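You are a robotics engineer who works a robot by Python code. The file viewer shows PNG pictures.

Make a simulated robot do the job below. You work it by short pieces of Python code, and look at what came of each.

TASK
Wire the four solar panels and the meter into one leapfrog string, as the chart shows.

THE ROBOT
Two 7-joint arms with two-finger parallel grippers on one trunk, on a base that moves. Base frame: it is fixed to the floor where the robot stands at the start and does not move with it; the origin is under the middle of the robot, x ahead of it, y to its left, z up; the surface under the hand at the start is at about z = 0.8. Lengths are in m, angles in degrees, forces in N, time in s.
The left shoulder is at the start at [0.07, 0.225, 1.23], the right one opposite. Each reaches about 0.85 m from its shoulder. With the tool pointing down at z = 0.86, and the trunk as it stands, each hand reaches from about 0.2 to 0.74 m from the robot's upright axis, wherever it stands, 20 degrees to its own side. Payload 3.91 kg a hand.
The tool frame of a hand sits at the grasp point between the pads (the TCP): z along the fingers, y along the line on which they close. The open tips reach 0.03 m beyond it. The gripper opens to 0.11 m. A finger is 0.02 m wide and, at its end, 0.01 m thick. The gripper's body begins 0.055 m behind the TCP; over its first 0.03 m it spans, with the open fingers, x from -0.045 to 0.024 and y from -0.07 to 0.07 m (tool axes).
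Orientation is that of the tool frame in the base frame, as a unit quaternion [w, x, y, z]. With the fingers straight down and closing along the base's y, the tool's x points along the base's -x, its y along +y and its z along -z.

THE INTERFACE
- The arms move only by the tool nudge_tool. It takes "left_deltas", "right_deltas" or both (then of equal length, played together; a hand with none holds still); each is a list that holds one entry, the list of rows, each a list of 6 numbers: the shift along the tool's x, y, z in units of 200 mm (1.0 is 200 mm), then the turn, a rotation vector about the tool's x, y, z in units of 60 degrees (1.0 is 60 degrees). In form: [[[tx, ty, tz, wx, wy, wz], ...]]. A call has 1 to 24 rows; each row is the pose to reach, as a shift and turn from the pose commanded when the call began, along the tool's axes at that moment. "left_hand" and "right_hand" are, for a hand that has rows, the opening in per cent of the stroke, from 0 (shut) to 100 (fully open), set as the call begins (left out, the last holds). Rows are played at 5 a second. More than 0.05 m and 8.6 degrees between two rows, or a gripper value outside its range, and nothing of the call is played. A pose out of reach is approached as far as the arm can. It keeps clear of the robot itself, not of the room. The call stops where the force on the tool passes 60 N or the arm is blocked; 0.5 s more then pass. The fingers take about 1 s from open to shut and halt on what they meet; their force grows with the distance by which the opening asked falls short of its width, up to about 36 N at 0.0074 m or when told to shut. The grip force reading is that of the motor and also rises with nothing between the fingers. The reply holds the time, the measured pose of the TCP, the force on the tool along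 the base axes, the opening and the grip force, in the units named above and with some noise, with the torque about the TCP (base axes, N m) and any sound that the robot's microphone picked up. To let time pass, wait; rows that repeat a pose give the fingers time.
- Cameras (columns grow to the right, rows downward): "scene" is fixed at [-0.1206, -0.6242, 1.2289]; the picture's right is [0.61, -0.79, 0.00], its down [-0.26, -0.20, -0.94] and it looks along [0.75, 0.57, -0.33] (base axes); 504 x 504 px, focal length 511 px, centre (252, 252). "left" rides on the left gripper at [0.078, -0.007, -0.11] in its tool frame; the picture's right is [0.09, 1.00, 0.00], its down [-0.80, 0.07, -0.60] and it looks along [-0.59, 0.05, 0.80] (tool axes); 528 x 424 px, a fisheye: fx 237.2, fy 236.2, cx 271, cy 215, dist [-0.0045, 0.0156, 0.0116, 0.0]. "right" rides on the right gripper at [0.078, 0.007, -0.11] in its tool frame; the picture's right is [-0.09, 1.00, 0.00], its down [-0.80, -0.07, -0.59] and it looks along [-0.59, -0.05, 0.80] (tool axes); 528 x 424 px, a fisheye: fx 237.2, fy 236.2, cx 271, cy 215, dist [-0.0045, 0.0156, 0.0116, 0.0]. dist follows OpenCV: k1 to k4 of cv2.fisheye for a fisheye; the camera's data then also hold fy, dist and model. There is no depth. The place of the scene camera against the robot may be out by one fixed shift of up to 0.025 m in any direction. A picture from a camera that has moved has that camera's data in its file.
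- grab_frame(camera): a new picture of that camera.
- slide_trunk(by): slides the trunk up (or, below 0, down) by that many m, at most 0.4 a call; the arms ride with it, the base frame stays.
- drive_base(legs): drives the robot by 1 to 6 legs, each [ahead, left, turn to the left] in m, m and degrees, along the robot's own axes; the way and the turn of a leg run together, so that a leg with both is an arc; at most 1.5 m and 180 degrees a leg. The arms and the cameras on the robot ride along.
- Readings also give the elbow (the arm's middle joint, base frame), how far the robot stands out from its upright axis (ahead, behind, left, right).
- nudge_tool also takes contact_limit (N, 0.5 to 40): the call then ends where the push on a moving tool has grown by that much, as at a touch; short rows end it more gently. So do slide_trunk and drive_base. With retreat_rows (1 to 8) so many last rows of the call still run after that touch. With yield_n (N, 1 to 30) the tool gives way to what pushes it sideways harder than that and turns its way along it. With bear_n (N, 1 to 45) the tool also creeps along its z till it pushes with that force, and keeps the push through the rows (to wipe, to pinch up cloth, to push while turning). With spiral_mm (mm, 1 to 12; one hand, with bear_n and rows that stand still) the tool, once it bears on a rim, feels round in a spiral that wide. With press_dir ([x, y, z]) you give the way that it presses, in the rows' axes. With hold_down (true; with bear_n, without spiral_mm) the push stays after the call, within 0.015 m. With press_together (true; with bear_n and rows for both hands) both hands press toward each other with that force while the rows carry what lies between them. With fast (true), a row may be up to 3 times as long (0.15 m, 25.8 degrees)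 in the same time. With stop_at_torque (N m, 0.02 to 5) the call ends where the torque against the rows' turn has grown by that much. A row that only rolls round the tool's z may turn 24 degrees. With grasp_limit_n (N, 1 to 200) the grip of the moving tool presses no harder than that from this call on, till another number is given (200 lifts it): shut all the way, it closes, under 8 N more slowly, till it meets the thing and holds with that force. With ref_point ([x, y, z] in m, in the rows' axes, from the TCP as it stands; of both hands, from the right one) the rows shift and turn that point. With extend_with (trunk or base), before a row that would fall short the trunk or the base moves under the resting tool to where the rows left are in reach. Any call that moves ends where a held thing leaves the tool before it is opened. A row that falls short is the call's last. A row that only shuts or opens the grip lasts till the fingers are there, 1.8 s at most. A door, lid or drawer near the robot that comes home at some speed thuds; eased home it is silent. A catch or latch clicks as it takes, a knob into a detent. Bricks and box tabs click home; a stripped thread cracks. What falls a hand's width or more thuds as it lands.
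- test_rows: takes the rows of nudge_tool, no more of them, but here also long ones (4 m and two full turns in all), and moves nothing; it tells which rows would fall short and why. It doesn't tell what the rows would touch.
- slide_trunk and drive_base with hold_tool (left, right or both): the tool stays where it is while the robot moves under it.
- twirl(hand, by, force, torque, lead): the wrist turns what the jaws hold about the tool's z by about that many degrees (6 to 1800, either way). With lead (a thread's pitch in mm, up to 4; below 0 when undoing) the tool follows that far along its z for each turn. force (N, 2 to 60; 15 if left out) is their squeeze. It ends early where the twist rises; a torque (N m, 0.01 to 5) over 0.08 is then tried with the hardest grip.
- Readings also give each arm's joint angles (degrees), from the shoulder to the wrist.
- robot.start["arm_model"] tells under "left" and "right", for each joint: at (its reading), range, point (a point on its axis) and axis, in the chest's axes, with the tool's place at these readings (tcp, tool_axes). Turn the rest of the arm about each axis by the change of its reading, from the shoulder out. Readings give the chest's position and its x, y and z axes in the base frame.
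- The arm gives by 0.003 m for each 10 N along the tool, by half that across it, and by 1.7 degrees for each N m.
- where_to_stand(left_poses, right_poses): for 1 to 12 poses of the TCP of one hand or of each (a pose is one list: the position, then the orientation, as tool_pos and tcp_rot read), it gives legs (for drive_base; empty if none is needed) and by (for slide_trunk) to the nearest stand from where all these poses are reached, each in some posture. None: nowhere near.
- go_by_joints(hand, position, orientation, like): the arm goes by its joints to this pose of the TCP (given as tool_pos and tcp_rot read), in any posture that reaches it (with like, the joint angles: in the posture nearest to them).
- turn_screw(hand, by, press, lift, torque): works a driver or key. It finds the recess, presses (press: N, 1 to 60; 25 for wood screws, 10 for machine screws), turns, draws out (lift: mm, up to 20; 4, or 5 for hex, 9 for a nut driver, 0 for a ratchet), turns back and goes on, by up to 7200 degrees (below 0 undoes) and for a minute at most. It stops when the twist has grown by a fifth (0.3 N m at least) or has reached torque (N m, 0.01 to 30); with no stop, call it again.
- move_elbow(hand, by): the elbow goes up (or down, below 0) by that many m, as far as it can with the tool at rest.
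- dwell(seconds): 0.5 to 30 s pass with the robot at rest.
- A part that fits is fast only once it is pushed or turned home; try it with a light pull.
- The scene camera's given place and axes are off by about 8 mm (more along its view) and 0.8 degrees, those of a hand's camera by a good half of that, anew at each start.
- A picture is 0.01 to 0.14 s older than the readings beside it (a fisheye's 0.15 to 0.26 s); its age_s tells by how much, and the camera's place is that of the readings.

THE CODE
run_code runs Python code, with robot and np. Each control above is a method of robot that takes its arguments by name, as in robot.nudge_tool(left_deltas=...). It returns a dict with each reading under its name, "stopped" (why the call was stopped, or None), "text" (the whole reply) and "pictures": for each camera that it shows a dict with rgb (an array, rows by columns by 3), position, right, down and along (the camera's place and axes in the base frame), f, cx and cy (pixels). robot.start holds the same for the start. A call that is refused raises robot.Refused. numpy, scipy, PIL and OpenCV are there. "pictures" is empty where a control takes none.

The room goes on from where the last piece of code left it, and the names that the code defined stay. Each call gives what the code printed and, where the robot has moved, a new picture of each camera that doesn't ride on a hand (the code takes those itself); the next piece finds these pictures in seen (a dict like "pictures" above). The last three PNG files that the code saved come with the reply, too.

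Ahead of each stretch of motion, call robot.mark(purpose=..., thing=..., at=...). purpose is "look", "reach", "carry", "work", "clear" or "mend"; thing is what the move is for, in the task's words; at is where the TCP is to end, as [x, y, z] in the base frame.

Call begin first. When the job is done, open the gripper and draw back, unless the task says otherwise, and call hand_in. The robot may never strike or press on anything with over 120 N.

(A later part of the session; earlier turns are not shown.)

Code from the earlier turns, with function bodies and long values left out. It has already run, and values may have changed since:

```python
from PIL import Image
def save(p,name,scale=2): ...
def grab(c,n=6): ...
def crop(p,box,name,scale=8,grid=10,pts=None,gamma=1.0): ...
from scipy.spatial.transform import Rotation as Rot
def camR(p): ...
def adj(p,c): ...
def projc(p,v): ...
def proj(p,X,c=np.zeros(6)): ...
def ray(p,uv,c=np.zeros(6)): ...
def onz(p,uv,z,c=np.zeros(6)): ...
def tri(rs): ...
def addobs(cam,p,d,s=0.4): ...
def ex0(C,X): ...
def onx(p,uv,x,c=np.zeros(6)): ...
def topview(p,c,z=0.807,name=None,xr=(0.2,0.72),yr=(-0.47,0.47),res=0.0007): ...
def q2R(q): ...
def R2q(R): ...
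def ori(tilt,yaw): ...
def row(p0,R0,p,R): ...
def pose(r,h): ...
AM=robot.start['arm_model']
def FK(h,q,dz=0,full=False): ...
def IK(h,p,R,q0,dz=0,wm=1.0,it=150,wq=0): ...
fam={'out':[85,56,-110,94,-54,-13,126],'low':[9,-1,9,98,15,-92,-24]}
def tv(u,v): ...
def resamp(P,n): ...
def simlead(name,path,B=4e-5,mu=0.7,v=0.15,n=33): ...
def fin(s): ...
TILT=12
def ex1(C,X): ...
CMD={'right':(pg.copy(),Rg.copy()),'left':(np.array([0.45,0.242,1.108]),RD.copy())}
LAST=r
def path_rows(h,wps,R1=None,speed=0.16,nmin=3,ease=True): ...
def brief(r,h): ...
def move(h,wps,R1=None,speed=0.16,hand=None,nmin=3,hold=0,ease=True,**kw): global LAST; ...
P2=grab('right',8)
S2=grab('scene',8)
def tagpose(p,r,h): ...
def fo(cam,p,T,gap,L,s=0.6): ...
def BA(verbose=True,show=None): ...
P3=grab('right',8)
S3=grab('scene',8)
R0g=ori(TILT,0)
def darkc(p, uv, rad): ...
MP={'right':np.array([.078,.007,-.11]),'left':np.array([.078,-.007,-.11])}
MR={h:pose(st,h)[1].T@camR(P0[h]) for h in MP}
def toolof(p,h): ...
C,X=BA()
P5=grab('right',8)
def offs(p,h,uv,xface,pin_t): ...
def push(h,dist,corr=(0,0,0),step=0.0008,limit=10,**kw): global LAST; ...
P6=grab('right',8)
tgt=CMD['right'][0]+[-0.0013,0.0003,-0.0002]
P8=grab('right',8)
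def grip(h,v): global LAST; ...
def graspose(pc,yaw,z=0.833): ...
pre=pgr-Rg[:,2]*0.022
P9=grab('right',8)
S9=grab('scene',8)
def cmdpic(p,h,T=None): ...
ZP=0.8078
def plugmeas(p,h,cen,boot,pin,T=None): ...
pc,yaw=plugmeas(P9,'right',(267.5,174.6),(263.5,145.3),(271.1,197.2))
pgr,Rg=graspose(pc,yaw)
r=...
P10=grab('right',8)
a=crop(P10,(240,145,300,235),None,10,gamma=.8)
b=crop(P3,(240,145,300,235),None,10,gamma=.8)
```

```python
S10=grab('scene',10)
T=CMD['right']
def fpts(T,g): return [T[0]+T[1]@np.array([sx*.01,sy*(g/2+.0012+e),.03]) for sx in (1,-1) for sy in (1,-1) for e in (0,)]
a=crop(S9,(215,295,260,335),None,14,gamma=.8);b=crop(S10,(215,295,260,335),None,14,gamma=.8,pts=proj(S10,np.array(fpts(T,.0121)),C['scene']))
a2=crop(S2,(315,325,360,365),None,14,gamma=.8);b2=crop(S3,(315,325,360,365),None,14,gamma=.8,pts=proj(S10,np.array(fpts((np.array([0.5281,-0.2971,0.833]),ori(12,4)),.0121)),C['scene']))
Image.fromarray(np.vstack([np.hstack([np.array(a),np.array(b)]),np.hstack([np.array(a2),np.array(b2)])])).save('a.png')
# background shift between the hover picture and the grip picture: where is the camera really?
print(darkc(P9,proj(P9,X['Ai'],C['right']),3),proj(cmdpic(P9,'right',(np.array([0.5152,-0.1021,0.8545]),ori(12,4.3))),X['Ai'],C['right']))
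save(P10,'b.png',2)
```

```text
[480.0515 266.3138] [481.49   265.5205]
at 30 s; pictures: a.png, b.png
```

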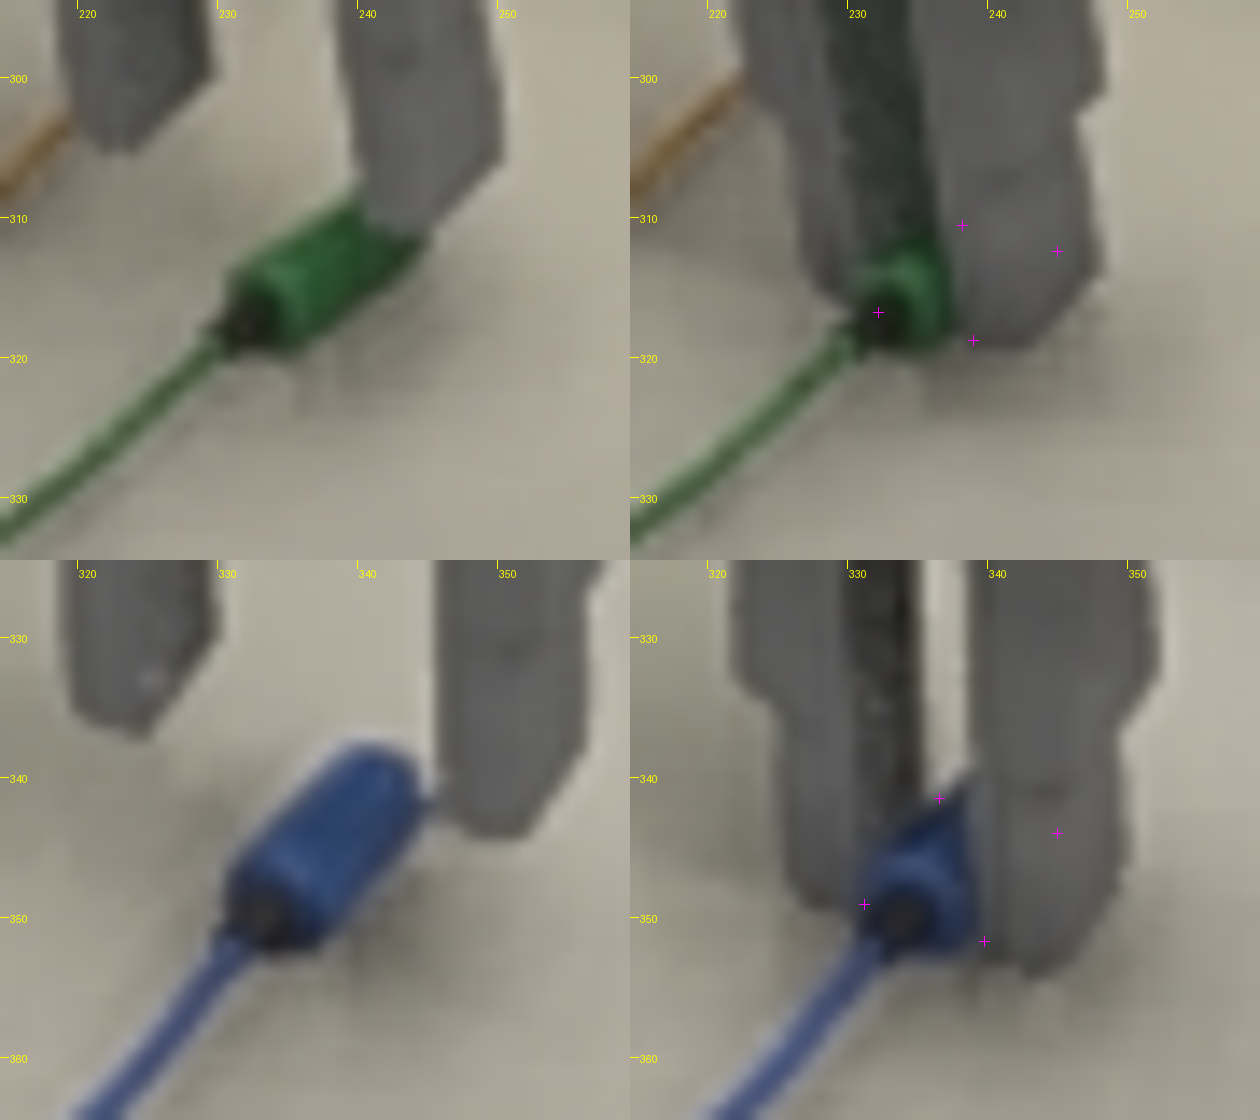

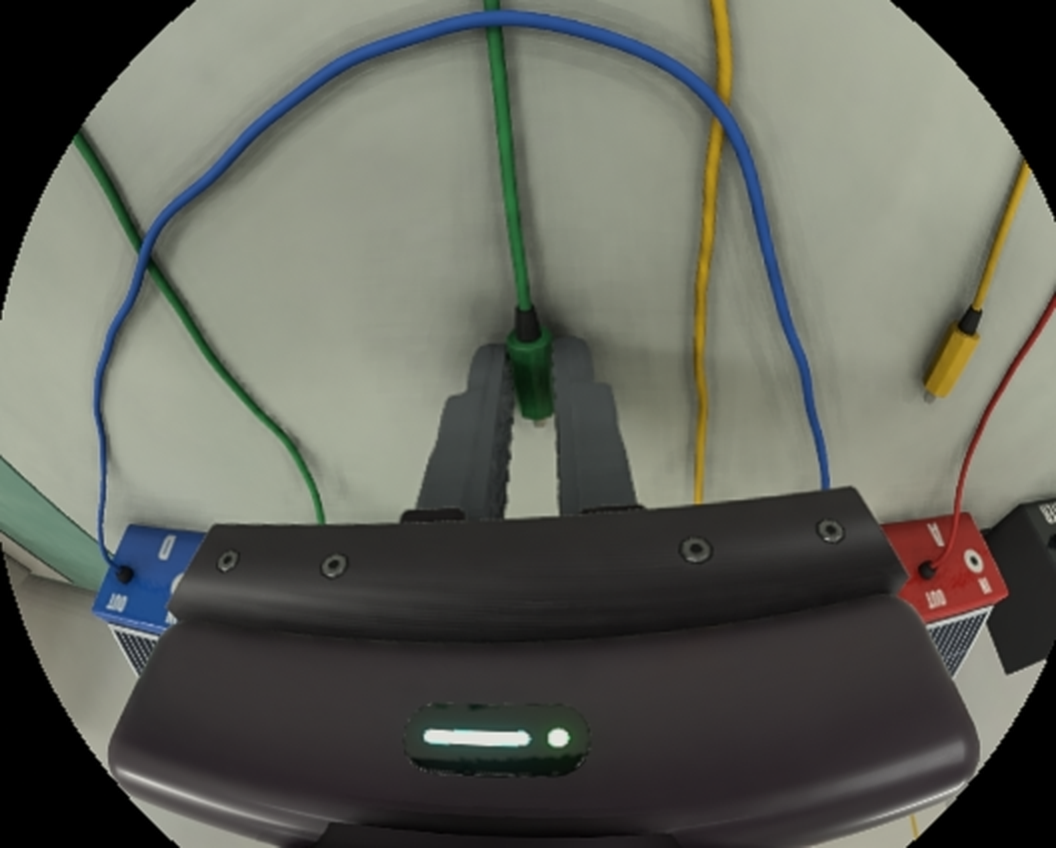

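```python
def readpic(p,h,r): return cmdpic(p,h,pose(r,h))
print('ref B hole by reading',onx(cmdpic(P5,'right',(np.array([0.6215,0.0247,0.8654]),ori(12,0))),(271.0,215.8),0.654,C['right']),'seated TCP 0.632 0.0263 0.8662')
pend=np.array([0.621,-0.3143,0.8660])
robot.mark(purpose='carry',thing='green plug of panel C to IN of panel D',at=pend.tolist())
r=move('right',[(0.528,-0.11,0.857),(0.553,-0.2,0.876),(0.58,-0.295,0.871),(0.60,-0.3143,0.8662),pend],R0g,speed=0.11)
P11=grab('right',8); S11=grab('scene',8)
u=proj(readpic(P11,'right',r),X['Di'],C['right']); print(u)
a=crop(P11,(240,145,300,245),None,9,gamma=.7);b=crop(P5,(240,145,300,245),None,9,gamma=.7)
Image.fromarray(np.hstack([np.array(a),np.array(b)])).save('a.png'); crop(P11,(250,195,290,235),'b.png',22,pts=[u],gamma=.7)
```

```text
ref B hole by reading [0.654  0.0252 0.8405] seated TCP 0.632 0.0263 0.8662
t 33.2 stop None pos [0.6206, -0.3136, 0.8652] F [-0.3, 1.5, 0.1] T [0.01, 0.07, 0.05] gap 0.0121 gf 36.2
   | right joints allow a turn about the tool's z of: [60.0, -310.0]
   cmd [ 0.621  -0.3143  0.866 ] err [-0.0004  0.0007 -0.0008] [-0.23 -0.17 -0.02]
[269.113  216.2197]
at 33 s; pictures: scene, a.png, b.png
```

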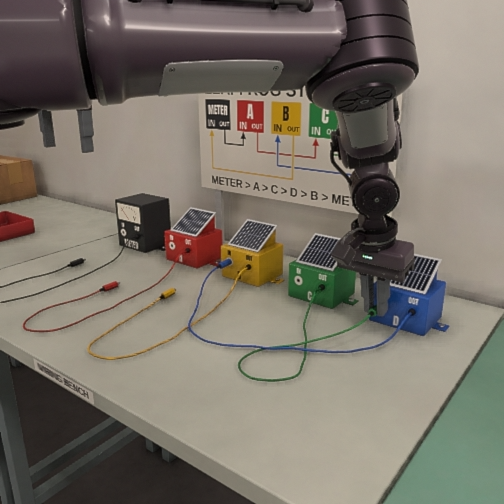

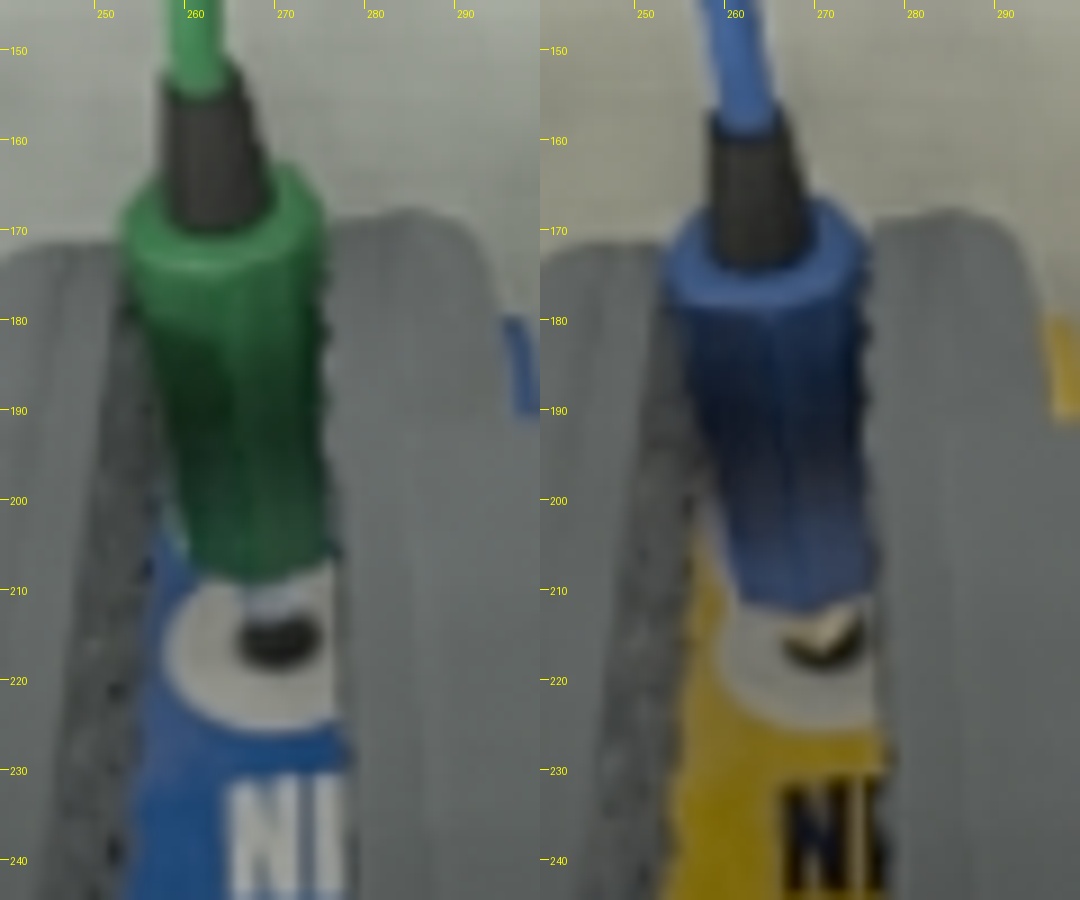

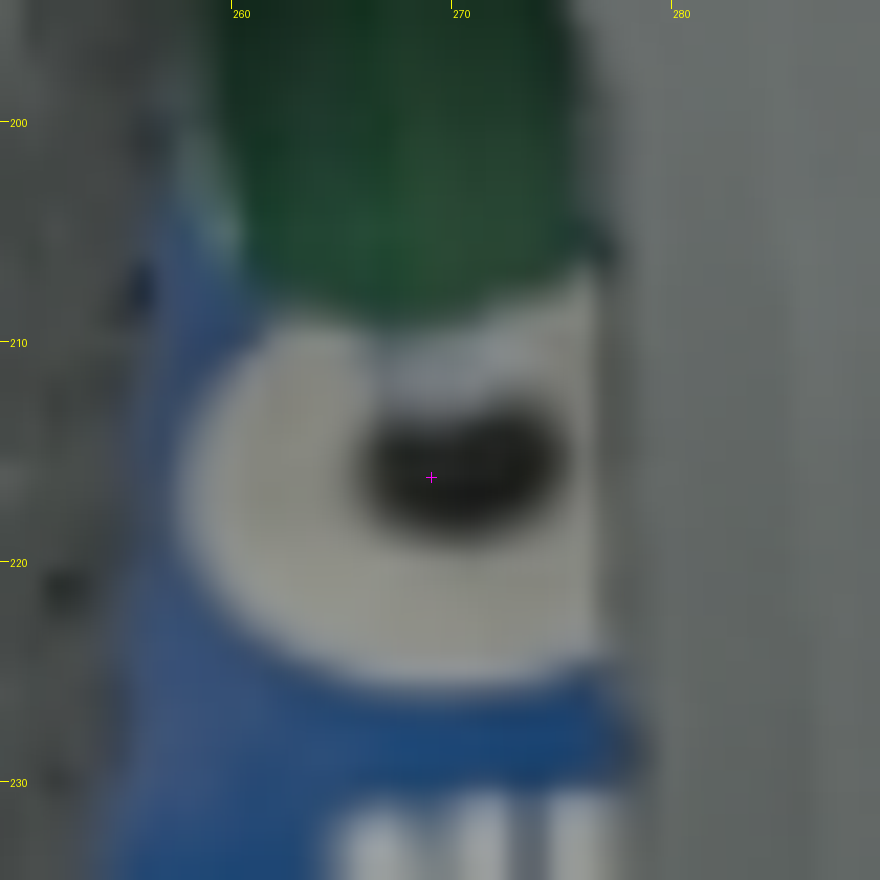

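```python
robot.mark(purpose='work',thing='green plug into IN of panel D',at=[0.635,-0.3135,0.8665])
r=push('right',0.018,(0,0.0006,0.0004),step=0.001,limit=14)
P12=grab('right',8)
a=crop(P12,(240,145,300,245),None,9,gamma=.7);b=crop(P6,(240,145,300,245),None,9,gamma=.7)
Image.fromarray(np.hstack([np.array(a),np.array(b)])).save('a.png')
```

```text
t 37.1 stop None pos [0.6352, -0.3144, 0.8668] F [-10.4, 1.0, 1.4] T [0.04, 0.2, 0.03] gap 0.0121 gf 36.0
   | right joints allow a turn about the tool's z of: [60.0, -310.0]
   | heard: snap
  aim [ 0.639  -0.3137  0.8664]
at 37 s; pictures: scene, a.png
```

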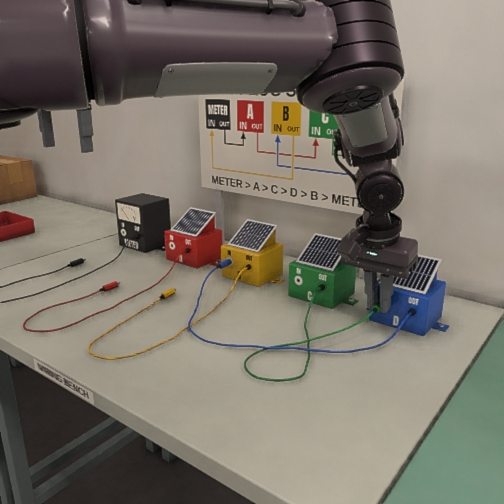

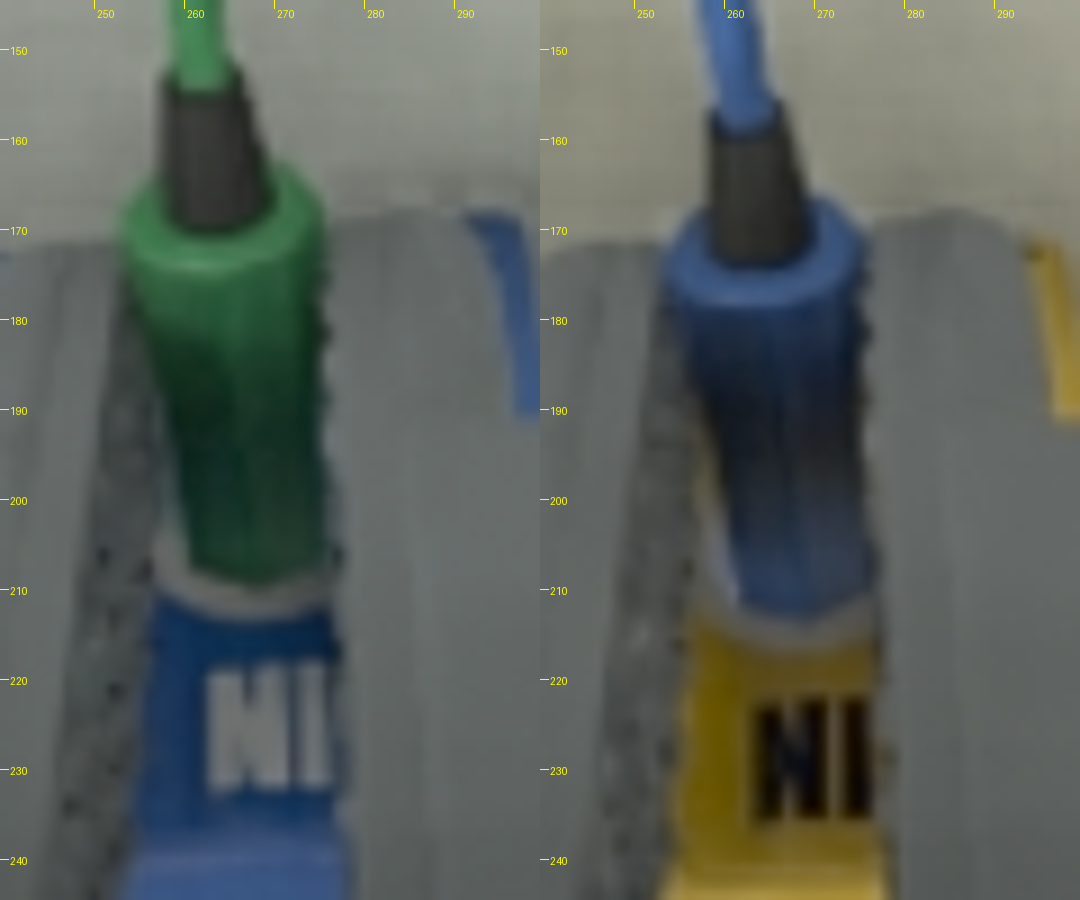

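```python
def pulltest(h,name,d=-0.0064,corr=(0,0)):
    x0=LAST[h+'_tool_pos'][0]
    tgt=CMD[h][0]+[d,corr[0],corr[1]]
    robot.mark(purpose='work',thing='light pull on the '+name,at=tgt.tolist())
    r=move(h,[tgt],speed=0.02,hold=3)
    f=r[h+'_mean force'][0]; dx=r[h+'_tool_pos'][0]-x0; print('pull',f,'moved',dx)
    return f>1.5 and dx>-0.0012
ok=pulltest('right','green plug')
if ok:
    tgt=np.array([0.595,-0.29,0.91])
    robot.mark(purpose='clear',thing='green plug, seated in IN of panel D',at=tgt.tolist())
    grip('right',30)
    r=move('right',[(0.624,-0.313,0.893),tgt],speed=0.08)
    P13=grab('right',8); save(P13,'a.png',2)
```

```text
t 38.3 stop None pos [0.6349, -0.3143, 0.8664] F [2.1, 1.2, 0.1] T [0.01, -0.03, 0.01] gap 0.0121 gf 35.7
   | left_mean force: [0.25, -0.22, -0.05]
   | right_mean force: [1.41, 0.75, -0.42]
   | right joints allow a turn about the tool's z of: [60.0, -310.0]
   cmd [ 0.6326 -0.3137  0.8664] err [ 0.0023 -0.0006  0.    ] [-0.01 -0.05  0.11]
pull 1.41 moved -0.00029999999999996696
at 38 s; pictures: scene
```

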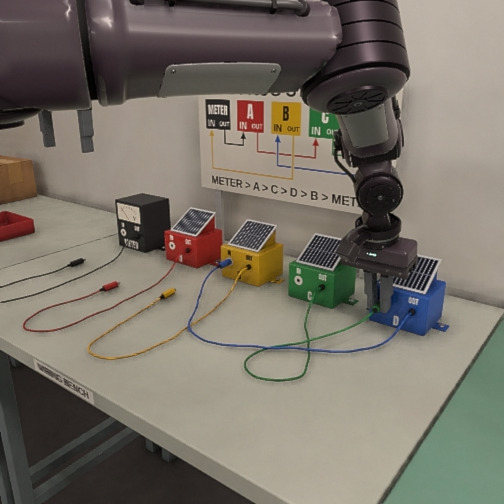

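```python
tgt=np.array([0.585,-0.275,0.912])
robot.mark(purpose='clear',thing='green plug, seated in IN of panel D',at=tgt.tolist())
grip('right',30)
r=move('right',[(0.624,-0.312,0.893),tgt],speed=0.08)
P13=grab('right',8); save(P13,'a.png',2)
Rl=ori(TILT,2); pl=np.array([0.48,0.385,0.935])
q,e,m,el=IK('left',pl,Rl,fam['out'],it=80); print(q,e,m)
for s in np.linspace(0,1,7):
    P,RR,pts,ax=FK('left',np.array(AM['left']['at'])*(1-s)+q*s,0,True); print('   ',P,RR[:,2],pts[3])
robot.mark(purpose='reach',thing='black plug of the meter',at=pl.tolist())
r=robot.go_by_joints(hand='left',position=pl.tolist(),orientation=R2q(Rl),like=q.tolist()); LAST=r
print(r['text']); CMD['left']=(pl.copy(),Rl.copy())
L1=grab('left',8); rL1=r; save(L1,'b.png',2)
```

```text
t 39.9 stop None pos [0.6325, -0.3141, 0.8655] F [0.0, -0.3, -0.4] T [0.01, 0.01, 0.0] gap 0.0334 gf 0.0
   | left_mean force: [0.16, -0.18, 0.13]
   | right_mean force: [0.54, 0.53, -0.21]
   | right joints allow a turn about the tool's z of: [60.0, -310.0]
t 41.5 stop None pos [0.5839, -0.275, 0.913] F [-0.2, -0.3, 0.2] T [0.01, 0.03, 0.04] gap 0.0334 gf 0.0
   | right joints allow a turn about the tool's z of: [50.0, -310.0]
   cmd [ 0.585 -0.275  0.912] err [-0.0011  0.      0.001 ] [-0.01 -0.06  0.11]
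[ 103.5707   73.2851 -113.1134  103.0939  -69.0072   -4.71    120.8793] 3.805289647192948e-16 14.99282621495422
    [0.4469 0.2419 1.1092] [ 0.0024  0.     -1.    ] [0.2084 0.4131 1.4188]
    [0.4456 0.3874 1.133 ] [ 0.1616  0.0387 -0.9861] [0.1214 0.4585 1.4115]
    [0.4141 0.476  1.1036] [ 0.2401 -0.0006 -0.9708] [0.0602 0.4936 1.3633]
    [0.4013 0.4918 1.0366] [ 0.2658 -0.0946 -0.9594] [0.0423 0.5159 1.2974]
    [0.4188 0.4525 0.973 ] [ 0.2479 -0.1748 -0.9529] [0.0678 0.5246 1.243 ]
    [0.4494 0.401  0.9377] [ 0.2105 -0.1581 -0.9648] [0.1201 0.5206 1.2232]
    [0.48  0.385 0.935] [ 0.2078  0.0073 -0.9782] [0.1729 0.5063 1.247 ]
t: 47.1
left_tool_pos: [0.4801, 0.3847, 0.935]
left_tcp_rot: [0.104, -0.015, 0.994, 0.002]
left_contact_force: [1.0, -0.3, 0.2]
left_torque: [-0.02, 0.01, 0.0]
left_finger_gap: 0.1098
left_gripper_force: 0.2
left_joint angles: [96.2, 74.7, -104.7, 104.0, -70.6, -6.8, 120.1]
left_elbow: [0.1692, 0.5084, 1.2395]
right_tool_pos: [0.5844, -0.2741, 0.9124]
right_tcp_rot: [0.105, -0.001, 0.995, 0.0]
right_contact_force: [-0.4, 0.2, 0.0]
right_torque: [-0.02, -0.04, -0.01]
right_finger_gap: 0.0334
right_gripper_force: 0.0
right_joint angles: [98.6, 44.4, -115.3, 84.0, -62.0, 0.2, 130.1]
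right_elbow: [0.2978, -0.4205, 1.2609]
trunk travel left (down, up): [-0.73, 0.21]
robot x, y, heading: [0.0027, -0.0048, 0.3]
stands out: [0.617, 0.265, 0.578, 0.499]
chest position: [0.0041, 0.0001, 1.2346]
chest axes: [[1.0, 0.0, -0.0041], [0.0, 1.0, -0.0006], [0.0041, 0.0006, 1.0]]
at 47 s; pictures: scene, a.png, b.png
```

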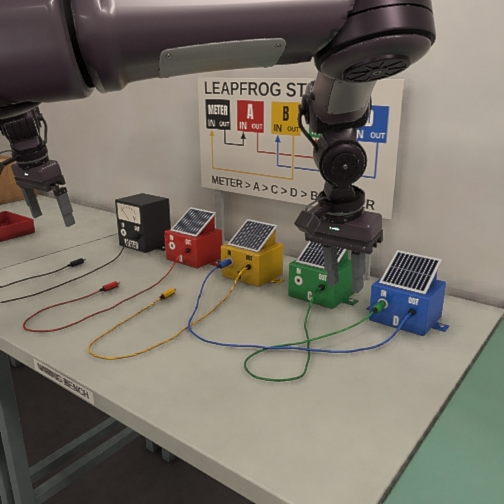

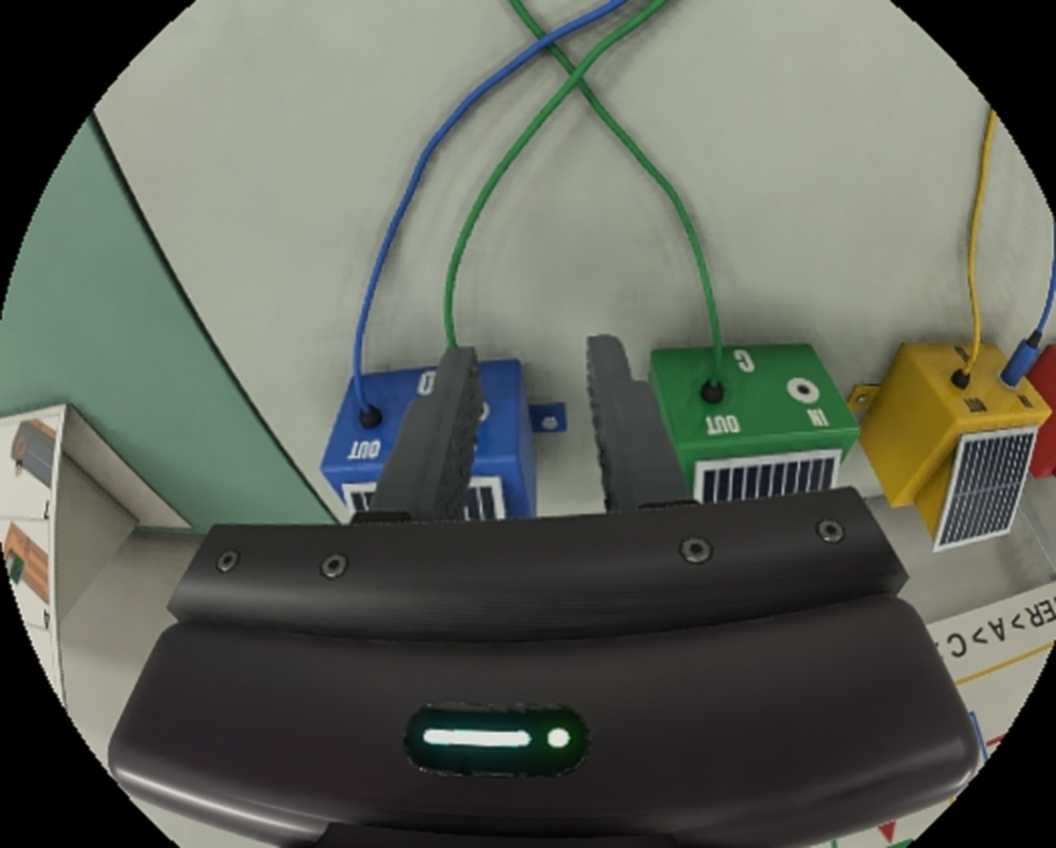

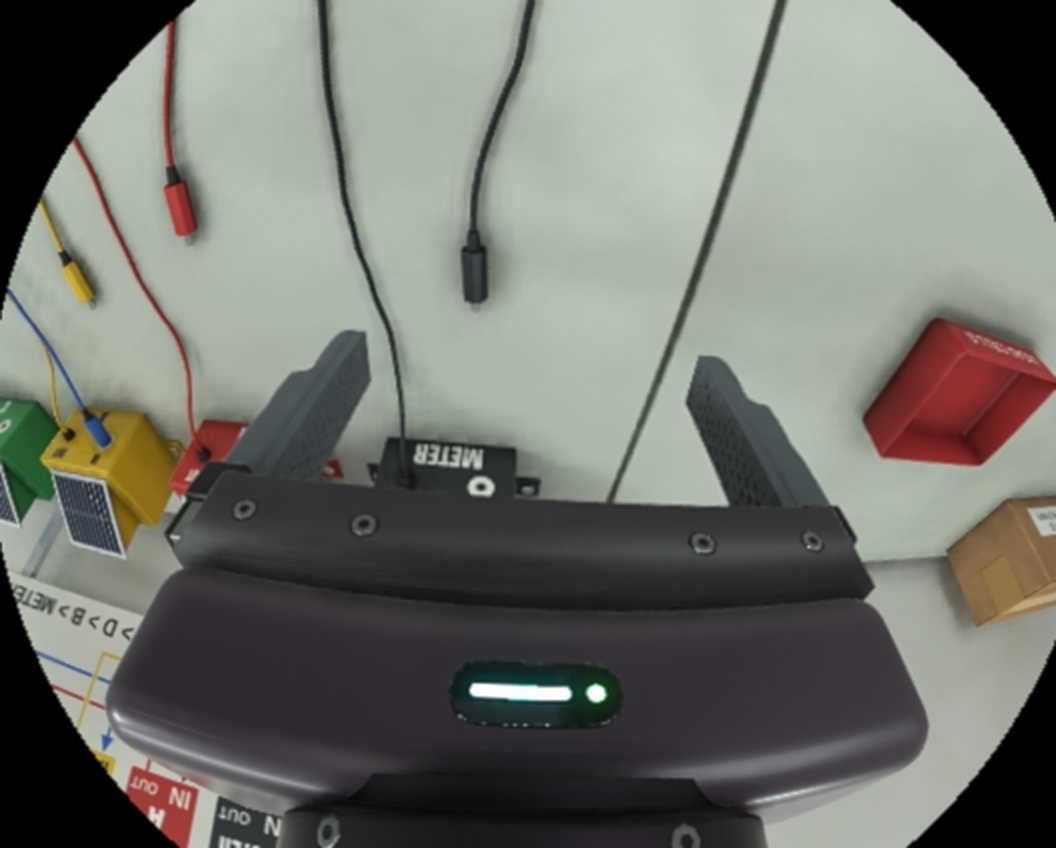

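```python
a=crop(L1,(65,70,115,130),None,12);b=crop(L1,(212,105,262,165),None,12);c_=crop(L1,(15,110,65,170),None,12)
Image.fromarray(np.hstack([np.array(a),np.array(b),np.array(c_)])).save('a.png')
um=darkc(L1,proj(L1,X['Mi'],C['left']),3.5); uc=darkc(P13,proj(P13,X['Ci'],C['right']),4); print(um,proj(L1,X['Mi'],C['left']),uc,proj(P13,X['Ci'],C['right']))
pgr,Rg=graspose(X['red'],-1.4); pre=pgr-Rg[:,2]*0.022
wr=[(0.53,-0.05,0.915),(0.465,0.15,0.9),pgr-Rg[:,2]*0.045,pre]
rows,_,_=path_rows('right',wr+[pgr],Rg,0.15)
print(len(rows),robot.test_rows(right_deltas=[rows])['text'])
```

```text
[240.0618 243.0547] [239.7861 241.6332] [401.2837 194.4501] [397.3731 195.6468]
18 right hand would fall short: row 15, 16, 17, 18 (row 15: the arm would meet the robot's body; short by 0.006 m and 0.0 degrees; no clear posture reaches the last pose from here; it does with the base 0.071 m ahead and 0.071 to the left; it does with the tool turned by [11.0, 10.0, 2.0] degrees about the base axes; with extend_with the robot looks for a place from which the rows are in reach)
at 47 s; pictures: scene, a.png
```

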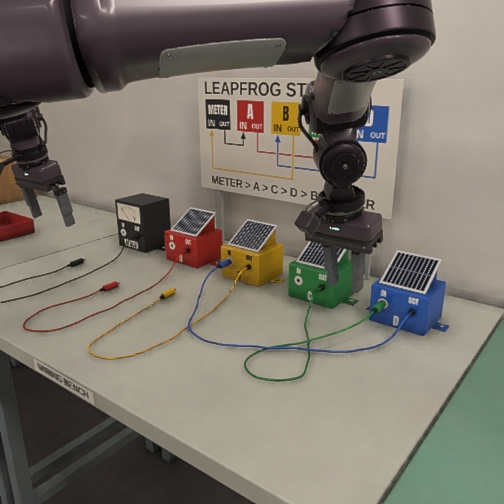

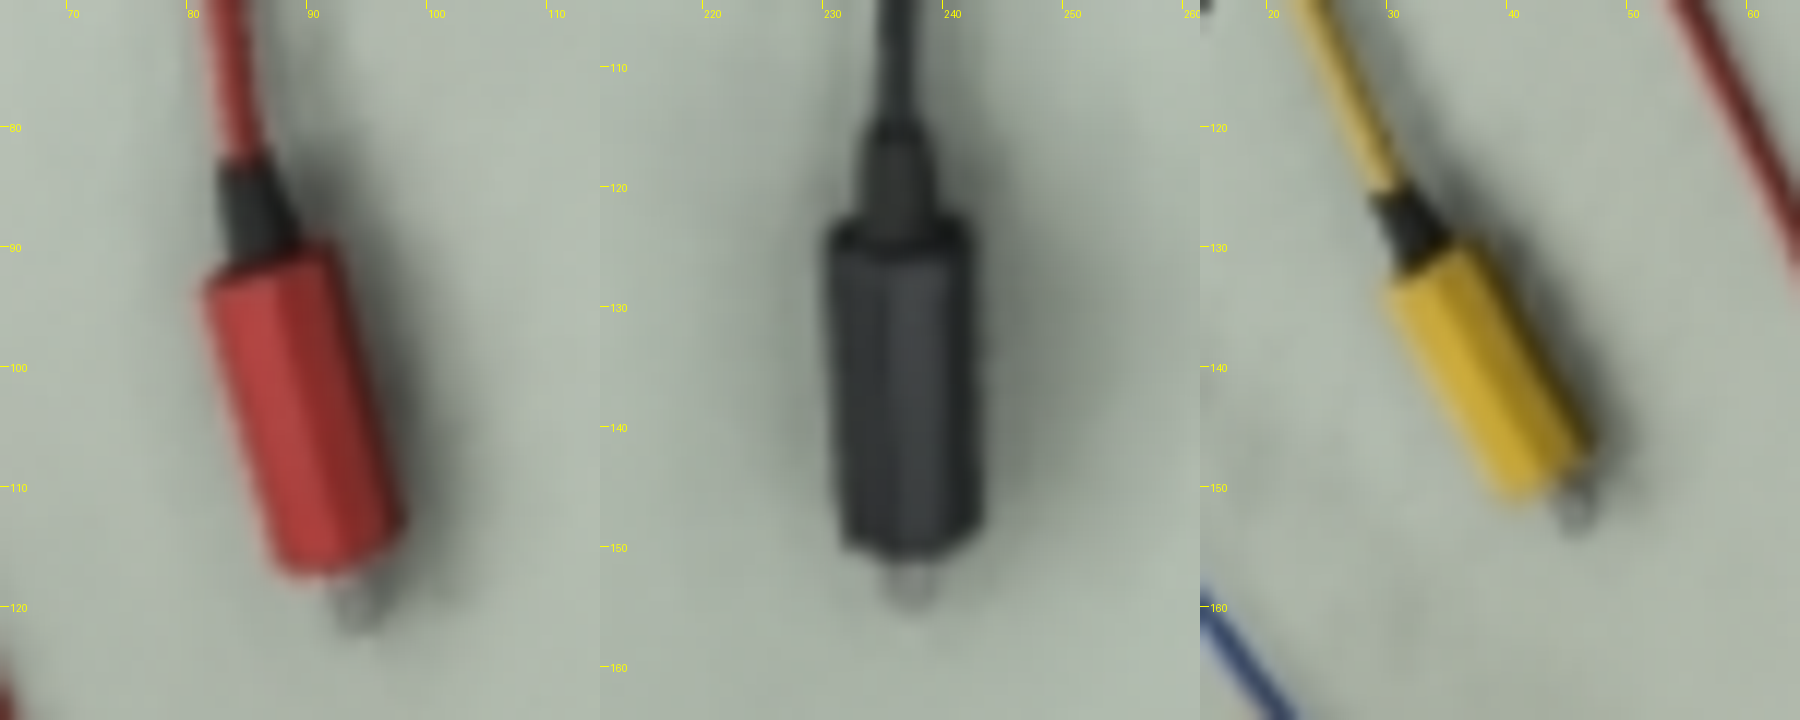

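```python
for sh in [0.03,0.05,0.07]:
    rows,_,_=path_rows('right',[np.array(w)-[0,sh,0] for w in wr+[pgr]],Rg,0.15)
    print(sh,robot.test_rows(right_deltas=[rows])['text'])
for uv in [(2,355),(8,360)]: print('leg',onz(S11,uv,0.77,C['scene']),onx(S11,uv,0.27,C['scene']))
print(onx(S11,(32,495),0.27,C['scene']))
addobs('left',L1,dict(red=(89.6,103.2),black=(236.7,136.6),yellow=(38.8,140.0)),0.6)
addobs('left',L1,dict(Mi=um),0.4)
C,X=BA(show=['red','black','yellow','Mi','Ai','Ci'])
c=C['left']+L1['dv']
for nm,a,b in [('red',(84.8,82.5),(94.3,120.5)),('black',(236.1,114.7),(237.3,153.5)),('yellow',(30.4,125.5),(45.9,152.7))]:
    A=onz(L1,a,X['red'][2],c);B=onz(L1,b,X['red'][2],c);d=B-A; print(nm,np.linalg.norm(d),np.degrees(np.arctan2(d[1],d[0])))
```

```text
0.03 every row is in reach
0.05 every row is in reach
0.07 every row is in reach
leg [0.2261 0.1634 0.77  ] [0.27   0.2643 0.7124]
leg [0.2239 0.1404 0.77  ] [0.27   0.2438 0.7092]
[0.27   0.2487 0.3854]
cost 22.836623544086763 211 F [-0.0002  0.0013  0.    ] [0.0002 0.0003 0.0009]
scene [-0.0009  0.0093  0.0113 -0.0021  0.0025  0.0036] [0.0028 0.0036 0.0024 0.0037 0.0029 0.0026]
left [0.0033 0.0018 0.0027 0.0058 0.0025 0.0037] [0.0004 0.0008 0.0011 0.0029 0.0021 0.0016]
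right [ 0.0027 -0.0004  0.0084 -0.0005 -0.0027  0.003 ] [0.0003 0.0007 0.0011 0.0023 0.0015 0.0014]
red [0.4679 0.1837 0.8075] [0.0009 0.0006 0.0012] [[-0.0, -0.1], [-0.2, -0.0], [-0.1, -0.3], [0.3, 0.3]]
black [0.5094 0.3556 0.8074] [0.001  0.0007 0.0012] [[-0.0, 0.0], [0.2, 0.2], [0.1, 0.1], [-0.3, -0.2]]
yellow [0.5131 0.0643 0.8076] [0.0008 0.0005 0.0012] [[0.0, 0.0], [-0.2, -0.1], [-0.1, -0.6], [0.2, 0.4], [0.2, 0.3]]
Mi [0.655  0.3664 0.8401] [0.0013 0.0007 0.0012] [[0.2, -0.1], [0.1, 0.2], [0.2, 0.2], [-0.1, -0.4]]
Ai [0.6544 0.1959 0.8399] [0.001  0.0008 0.0012] [[0.0, -0.0], [0.0, -0.0], [0.1, 0.1], [-0.0, 0.0]]
Ci [ 0.6541 -0.1445  0.8399] [0.0009 0.0006 0.0012] [[0.1, -0.1], [0.1, -0.2], [0.1, 0.2], [-0.0, -0.0]]
red 0.047670401873855774 -2.196251261650038
black 0.0474855690101296 3.439212443449029
yellow 0.04683517789812721 6.355657028278146
at 47 s; pictures: scene
```

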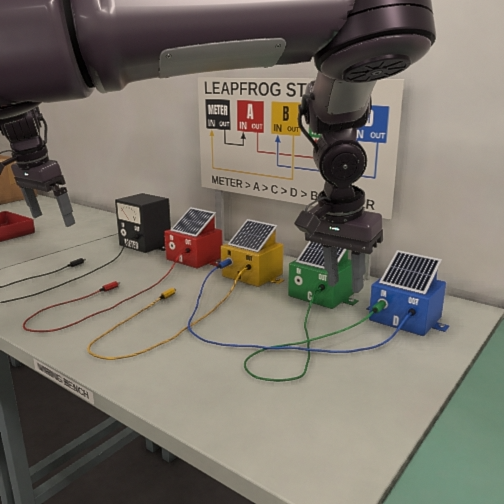

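```python
for tl,roll in [(8,0),(5,0),(2,0),(5,2),(0,0)]:
    for mg in [0,0.008]:
        R=Rot.from_euler('x',roll,degrees=True).as_matrix()@ori(tl,-2)
        g=np.array([0.4679-0.002,0.1837+mg,0.8075])-R@np.array([0,0,0.0255])
        rows,_,_=path_rows('right',[(0.53,-0.05,0.915),(0.47,0.15,0.9),g-R[:,2]*0.045,g],R,0.15)
        print(tl,roll,mg,robot.test_rows(right_deltas=[rows])['text'][:130])
```

```text
8 0 0 right hand would fall short: row 15, 16, 17, 18 (row 15: the arm would meet the robot's body; short by 0.013 m and 0.0 degrees; no
8 0 0.008 right hand would fall short: row 15, 16, 17, 18 (row 15: the arm would meet the robot's body; short by 0.02 m and 0.0 degrees; no 
5 0 0 right hand would fall short: row 15, 16, 17, 18 (row 15: the arm would meet the robot's body; short by 0.016 m and 0.0 degrees; no
5 0 0.008 right hand would fall short: row 15, 16, 17, 18 (row 15: the arm would meet the robot's body; short by 0.022 m and 0.0 degrees; no
2 0 0 right hand would fall short: row 15, 16, 17, 18 (row 15: the arm would meet the robot's body; short by 0.019 m and 0.0 degrees; no
2 0 0.008 right hand would fall short: row 15, 16, 17, 18 (row 15: the arm would meet the robot's body; short by 0.026 m and 0.0 degrees; no
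5 2 0 right hand would fall short: row 15, 16, 17, 18 (row 15: the arm would meet the robot's body; short by 0.004 m and 0.0 degrees; no
5 2 0.008 right hand would fall short: row 15, 16, 17, 18 (row 15: the arm would meet the robot's body; short by 0.01 m and 0.0 degrees; no 
0 0 0 right hand would fall short: row 15, 16, 17, 18 (row 15: the arm would meet the robot's body; short by 0.022 m and 1.0 degrees; no
0 0 0.008 right hand would fall short: row 15, 16, 17, 18 (row 15: the arm would meet the robot's body; short by 0.028 m and 1.0 degrees; no
at 47 s; pictures: scene
```

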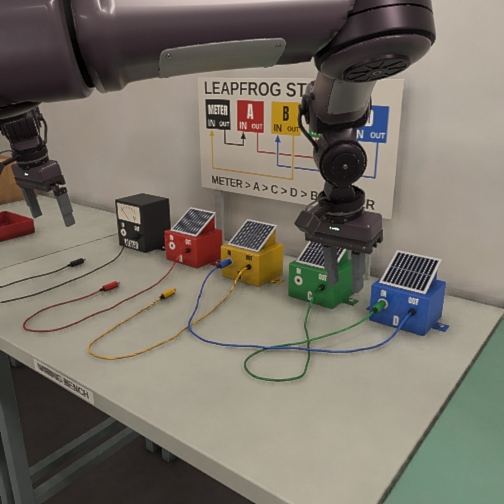

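```python
pgr,Rg=graspose(X['red'],-2.0); pre=pgr-Rg[:,2]*0.022
robot.mark(purpose='reach',thing='red plug of panel A',at=pgr.tolist())
r=robot.drive_base(legs=[[0,0.05,0]],hold_tool='left'); LAST=r; print(r['text'])
CMD['right']=pose(r,'right'); CMD['left']=pose(r,'left')
wr=[(0.53,-0.03,0.915),(0.47,0.15,0.9),pgr-Rg[:,2]*0.045,pre]
rows,_,_=path_rows('right',wr+[pgr],Rg,0.15)
tr=robot.test_rows(right_deltas=[rows])['text']; print(tr)
if tr.startswith('every'):
    r=move('right',wr,Rg,speed=0.15,hold=1); r14=r
    P14=grab('right',8)
    crop(P14,(220,125,320,225),'a.png',9,gamma=.8,pts=[proj(readpic(P14,'right',r),X['red'],C['right'])]); save(P14,'b.png',2)
```

```text
t: 48.7
left_tool_pos: [0.4806, 0.3864, 0.9349]
left_tcp_rot: [0.105, -0.016, 0.994, 0.002]
left_contact_force: [0.5, 0.2, -0.3]
left_torque: [-0.02, 0.0, 0.04]
left_finger_gap: 0.1098
left_gripper_force: 0.1
left_joint angles: [98.0, 69.3, -107.0, 108.0, -70.7, -8.1, 129.3]
left_elbow: [0.1927, 0.5493, 1.2423]
right_tool_pos: [0.584, -0.2245, 0.9133]
right_tcp_rot: [0.105, -0.001, 0.995, -0.001]
right_contact_force: [0.0, -0.3, 0.2]
right_torque: [0.0, 0.01, -0.05]
right_finger_gap: 0.0334
right_gripper_force: 0.2
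right_joint angles: [98.7, 44.5, -115.2, 84.2, -62.2, 0.2, 130.2]
right_elbow: [0.2945, -0.3719, 1.2614]
trunk travel left (down, up): [-0.73, 0.21]
robot x, y, heading: [0.0013, 0.0465, 0.1]
stands out: [0.616, 0.265, 0.572, 0.498]
chest position: [0.0046, 0.0519, 1.2346]
chest axes: [[1.0, 0.0, -0.0043], [0.0, 1.0, -0.0013], [0.0043, 0.0013, 1.0]]
every row is in reach
t 53.0 stop None pos [0.4578, 0.1832, 0.8528] F [0.6, -0.2, -0.6] T [-0.02, 0.02, 0.01] gap 0.0334 gf 0.2
   | right joints allow a turn about the tool's z of: [10.0, -130.0]
   cmd [0.4565 0.1841 0.8545] err [ 0.0013 -0.0009 -0.0017] [ 0.32 -0.07  0.07]
at 53 s; pictures: scene, a.png, b.png
```

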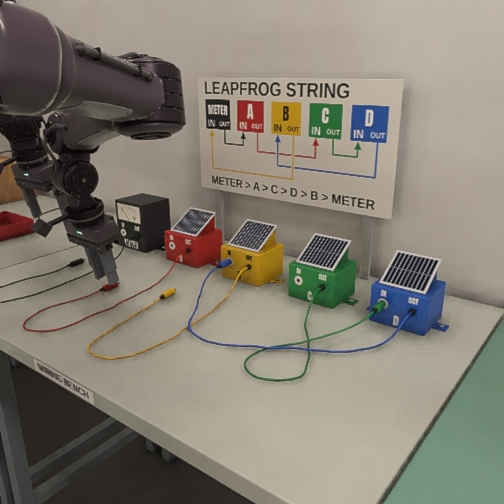

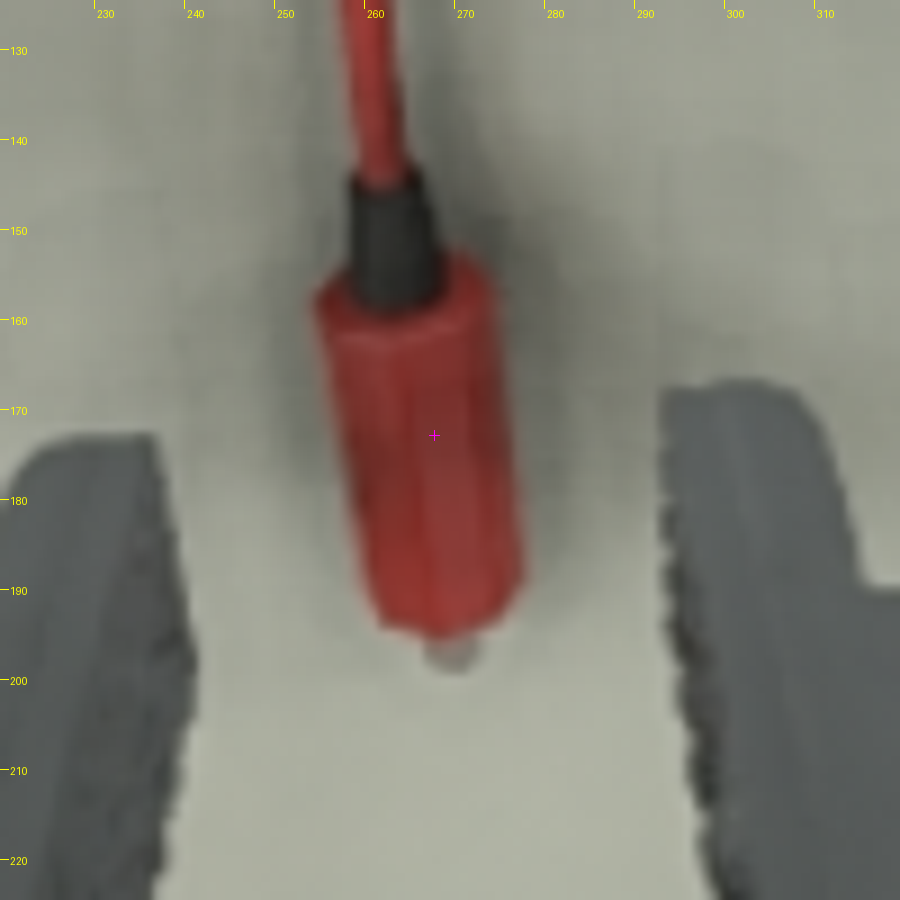

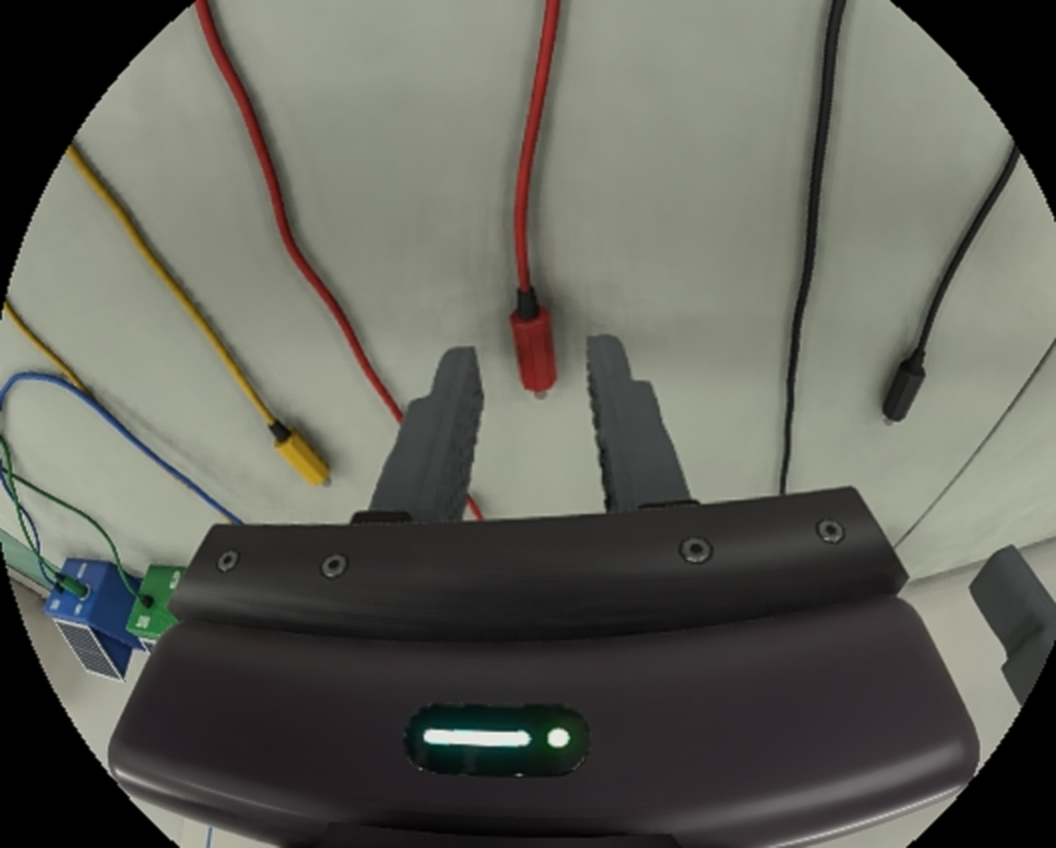

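```python
pc,yaw=plugmeas(P14,'right',(266.2,174.0),(262.3,143.7),(269.8,197),pose(r14,'right'))
CMD['right']=(pose(r14,'right')[0],CMD['right'][1])
pgr,Rg=graspose(pc-[0.0008,0,0],yaw); print(pgr)
r=move('right',[pgr],Rg,speed=0.03,contact_limit=4)
if r['stopped'] is None: r=grip('right',0)
r15=r; P15=grab('right',8)
a=crop(P15,(240,145,300,235),None,10,gamma=.8);b=crop(P3,(240,145,300,235),None,10,gamma=.8)
Image.fromarray(np.hstack([np.array(a),np.array(b)])).save('a.png')
paths={'direct':[(0.44,0.15,0.05)],
'bow':[(0.44,0.15,0.05),(0.44,0.0,0.06),(0.49,-0.12,0.06)],
'bow2':[(0.44,0.15,0.05),(0.43,0.0,0.06),(0.46,-0.15,0.06),(0.53,-0.16,0.05)],
'bow3':[(0.44,0.15,0.05),(0.43,0.0,0.06),(0.45,-0.19,0.06),(0.52,-0.19,0.05)]}
for k,pth in paths.items():
    out=[]
    for B,mu in [(4e-5,.7),(1e-5,.7),(4e-5,.3),(1e-4,.7),(2e-5,1.2)]:
        x,L=simlead('red',pth+fin('C'),B=B,mu=mu)
        i=8+np.argmin(np.abs(x[8:,1]-0.062)); out.append(float(round(x[i,0],3)))
    print(k,out)
```

```text
centre [0.4685 0.1826 0.8078] boot [0.4434 0.1835 0.8078] pin [0.4913 0.1822 0.8078] len 0.04795236104169541 yaw -1.5174629917959315
[0.4609 0.1827 0.833 ]
t 54.2 stop None pos [0.46, 0.1843, 0.8335] F [-0.3, 0.5, -0.8] T [-0.03, 0.02, 0.03] gap 0.0334 gf 0.1
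   | right joints allow a turn about the tool's z of: [20.0, -110.0]
   cmd [0.4609 0.1827 0.833 ] err [-0.0009  0.0016  0.0005] [0.16 0.05 0.04]
t 54.9 stop None pos [0.4595, 0.1842, 0.8335] F [0.4, -0.2, 0.4] T [0.01, 0.0, -0.02] gap 0.0125 gf 36.4
   | left_mean force: [0.11, 0.15, 0.07]
   | right_mean force: [-0.31, 0.02, 0.06]
   | right joints allow a turn about the tool's z of: [20.0, -110.0]
direct [0.467, 0.472, 0.474, 0.443, 0.453]
bow [0.46, 0.469, 0.456, 0.44, 0.451]
bow2 [0.455, 0.467, 0.443, 0.436, 0.449]
bow3 [0.444, 0.46, 0.432, 0.426, 0.445]
at 55 s; pictures: scene, a.png
```

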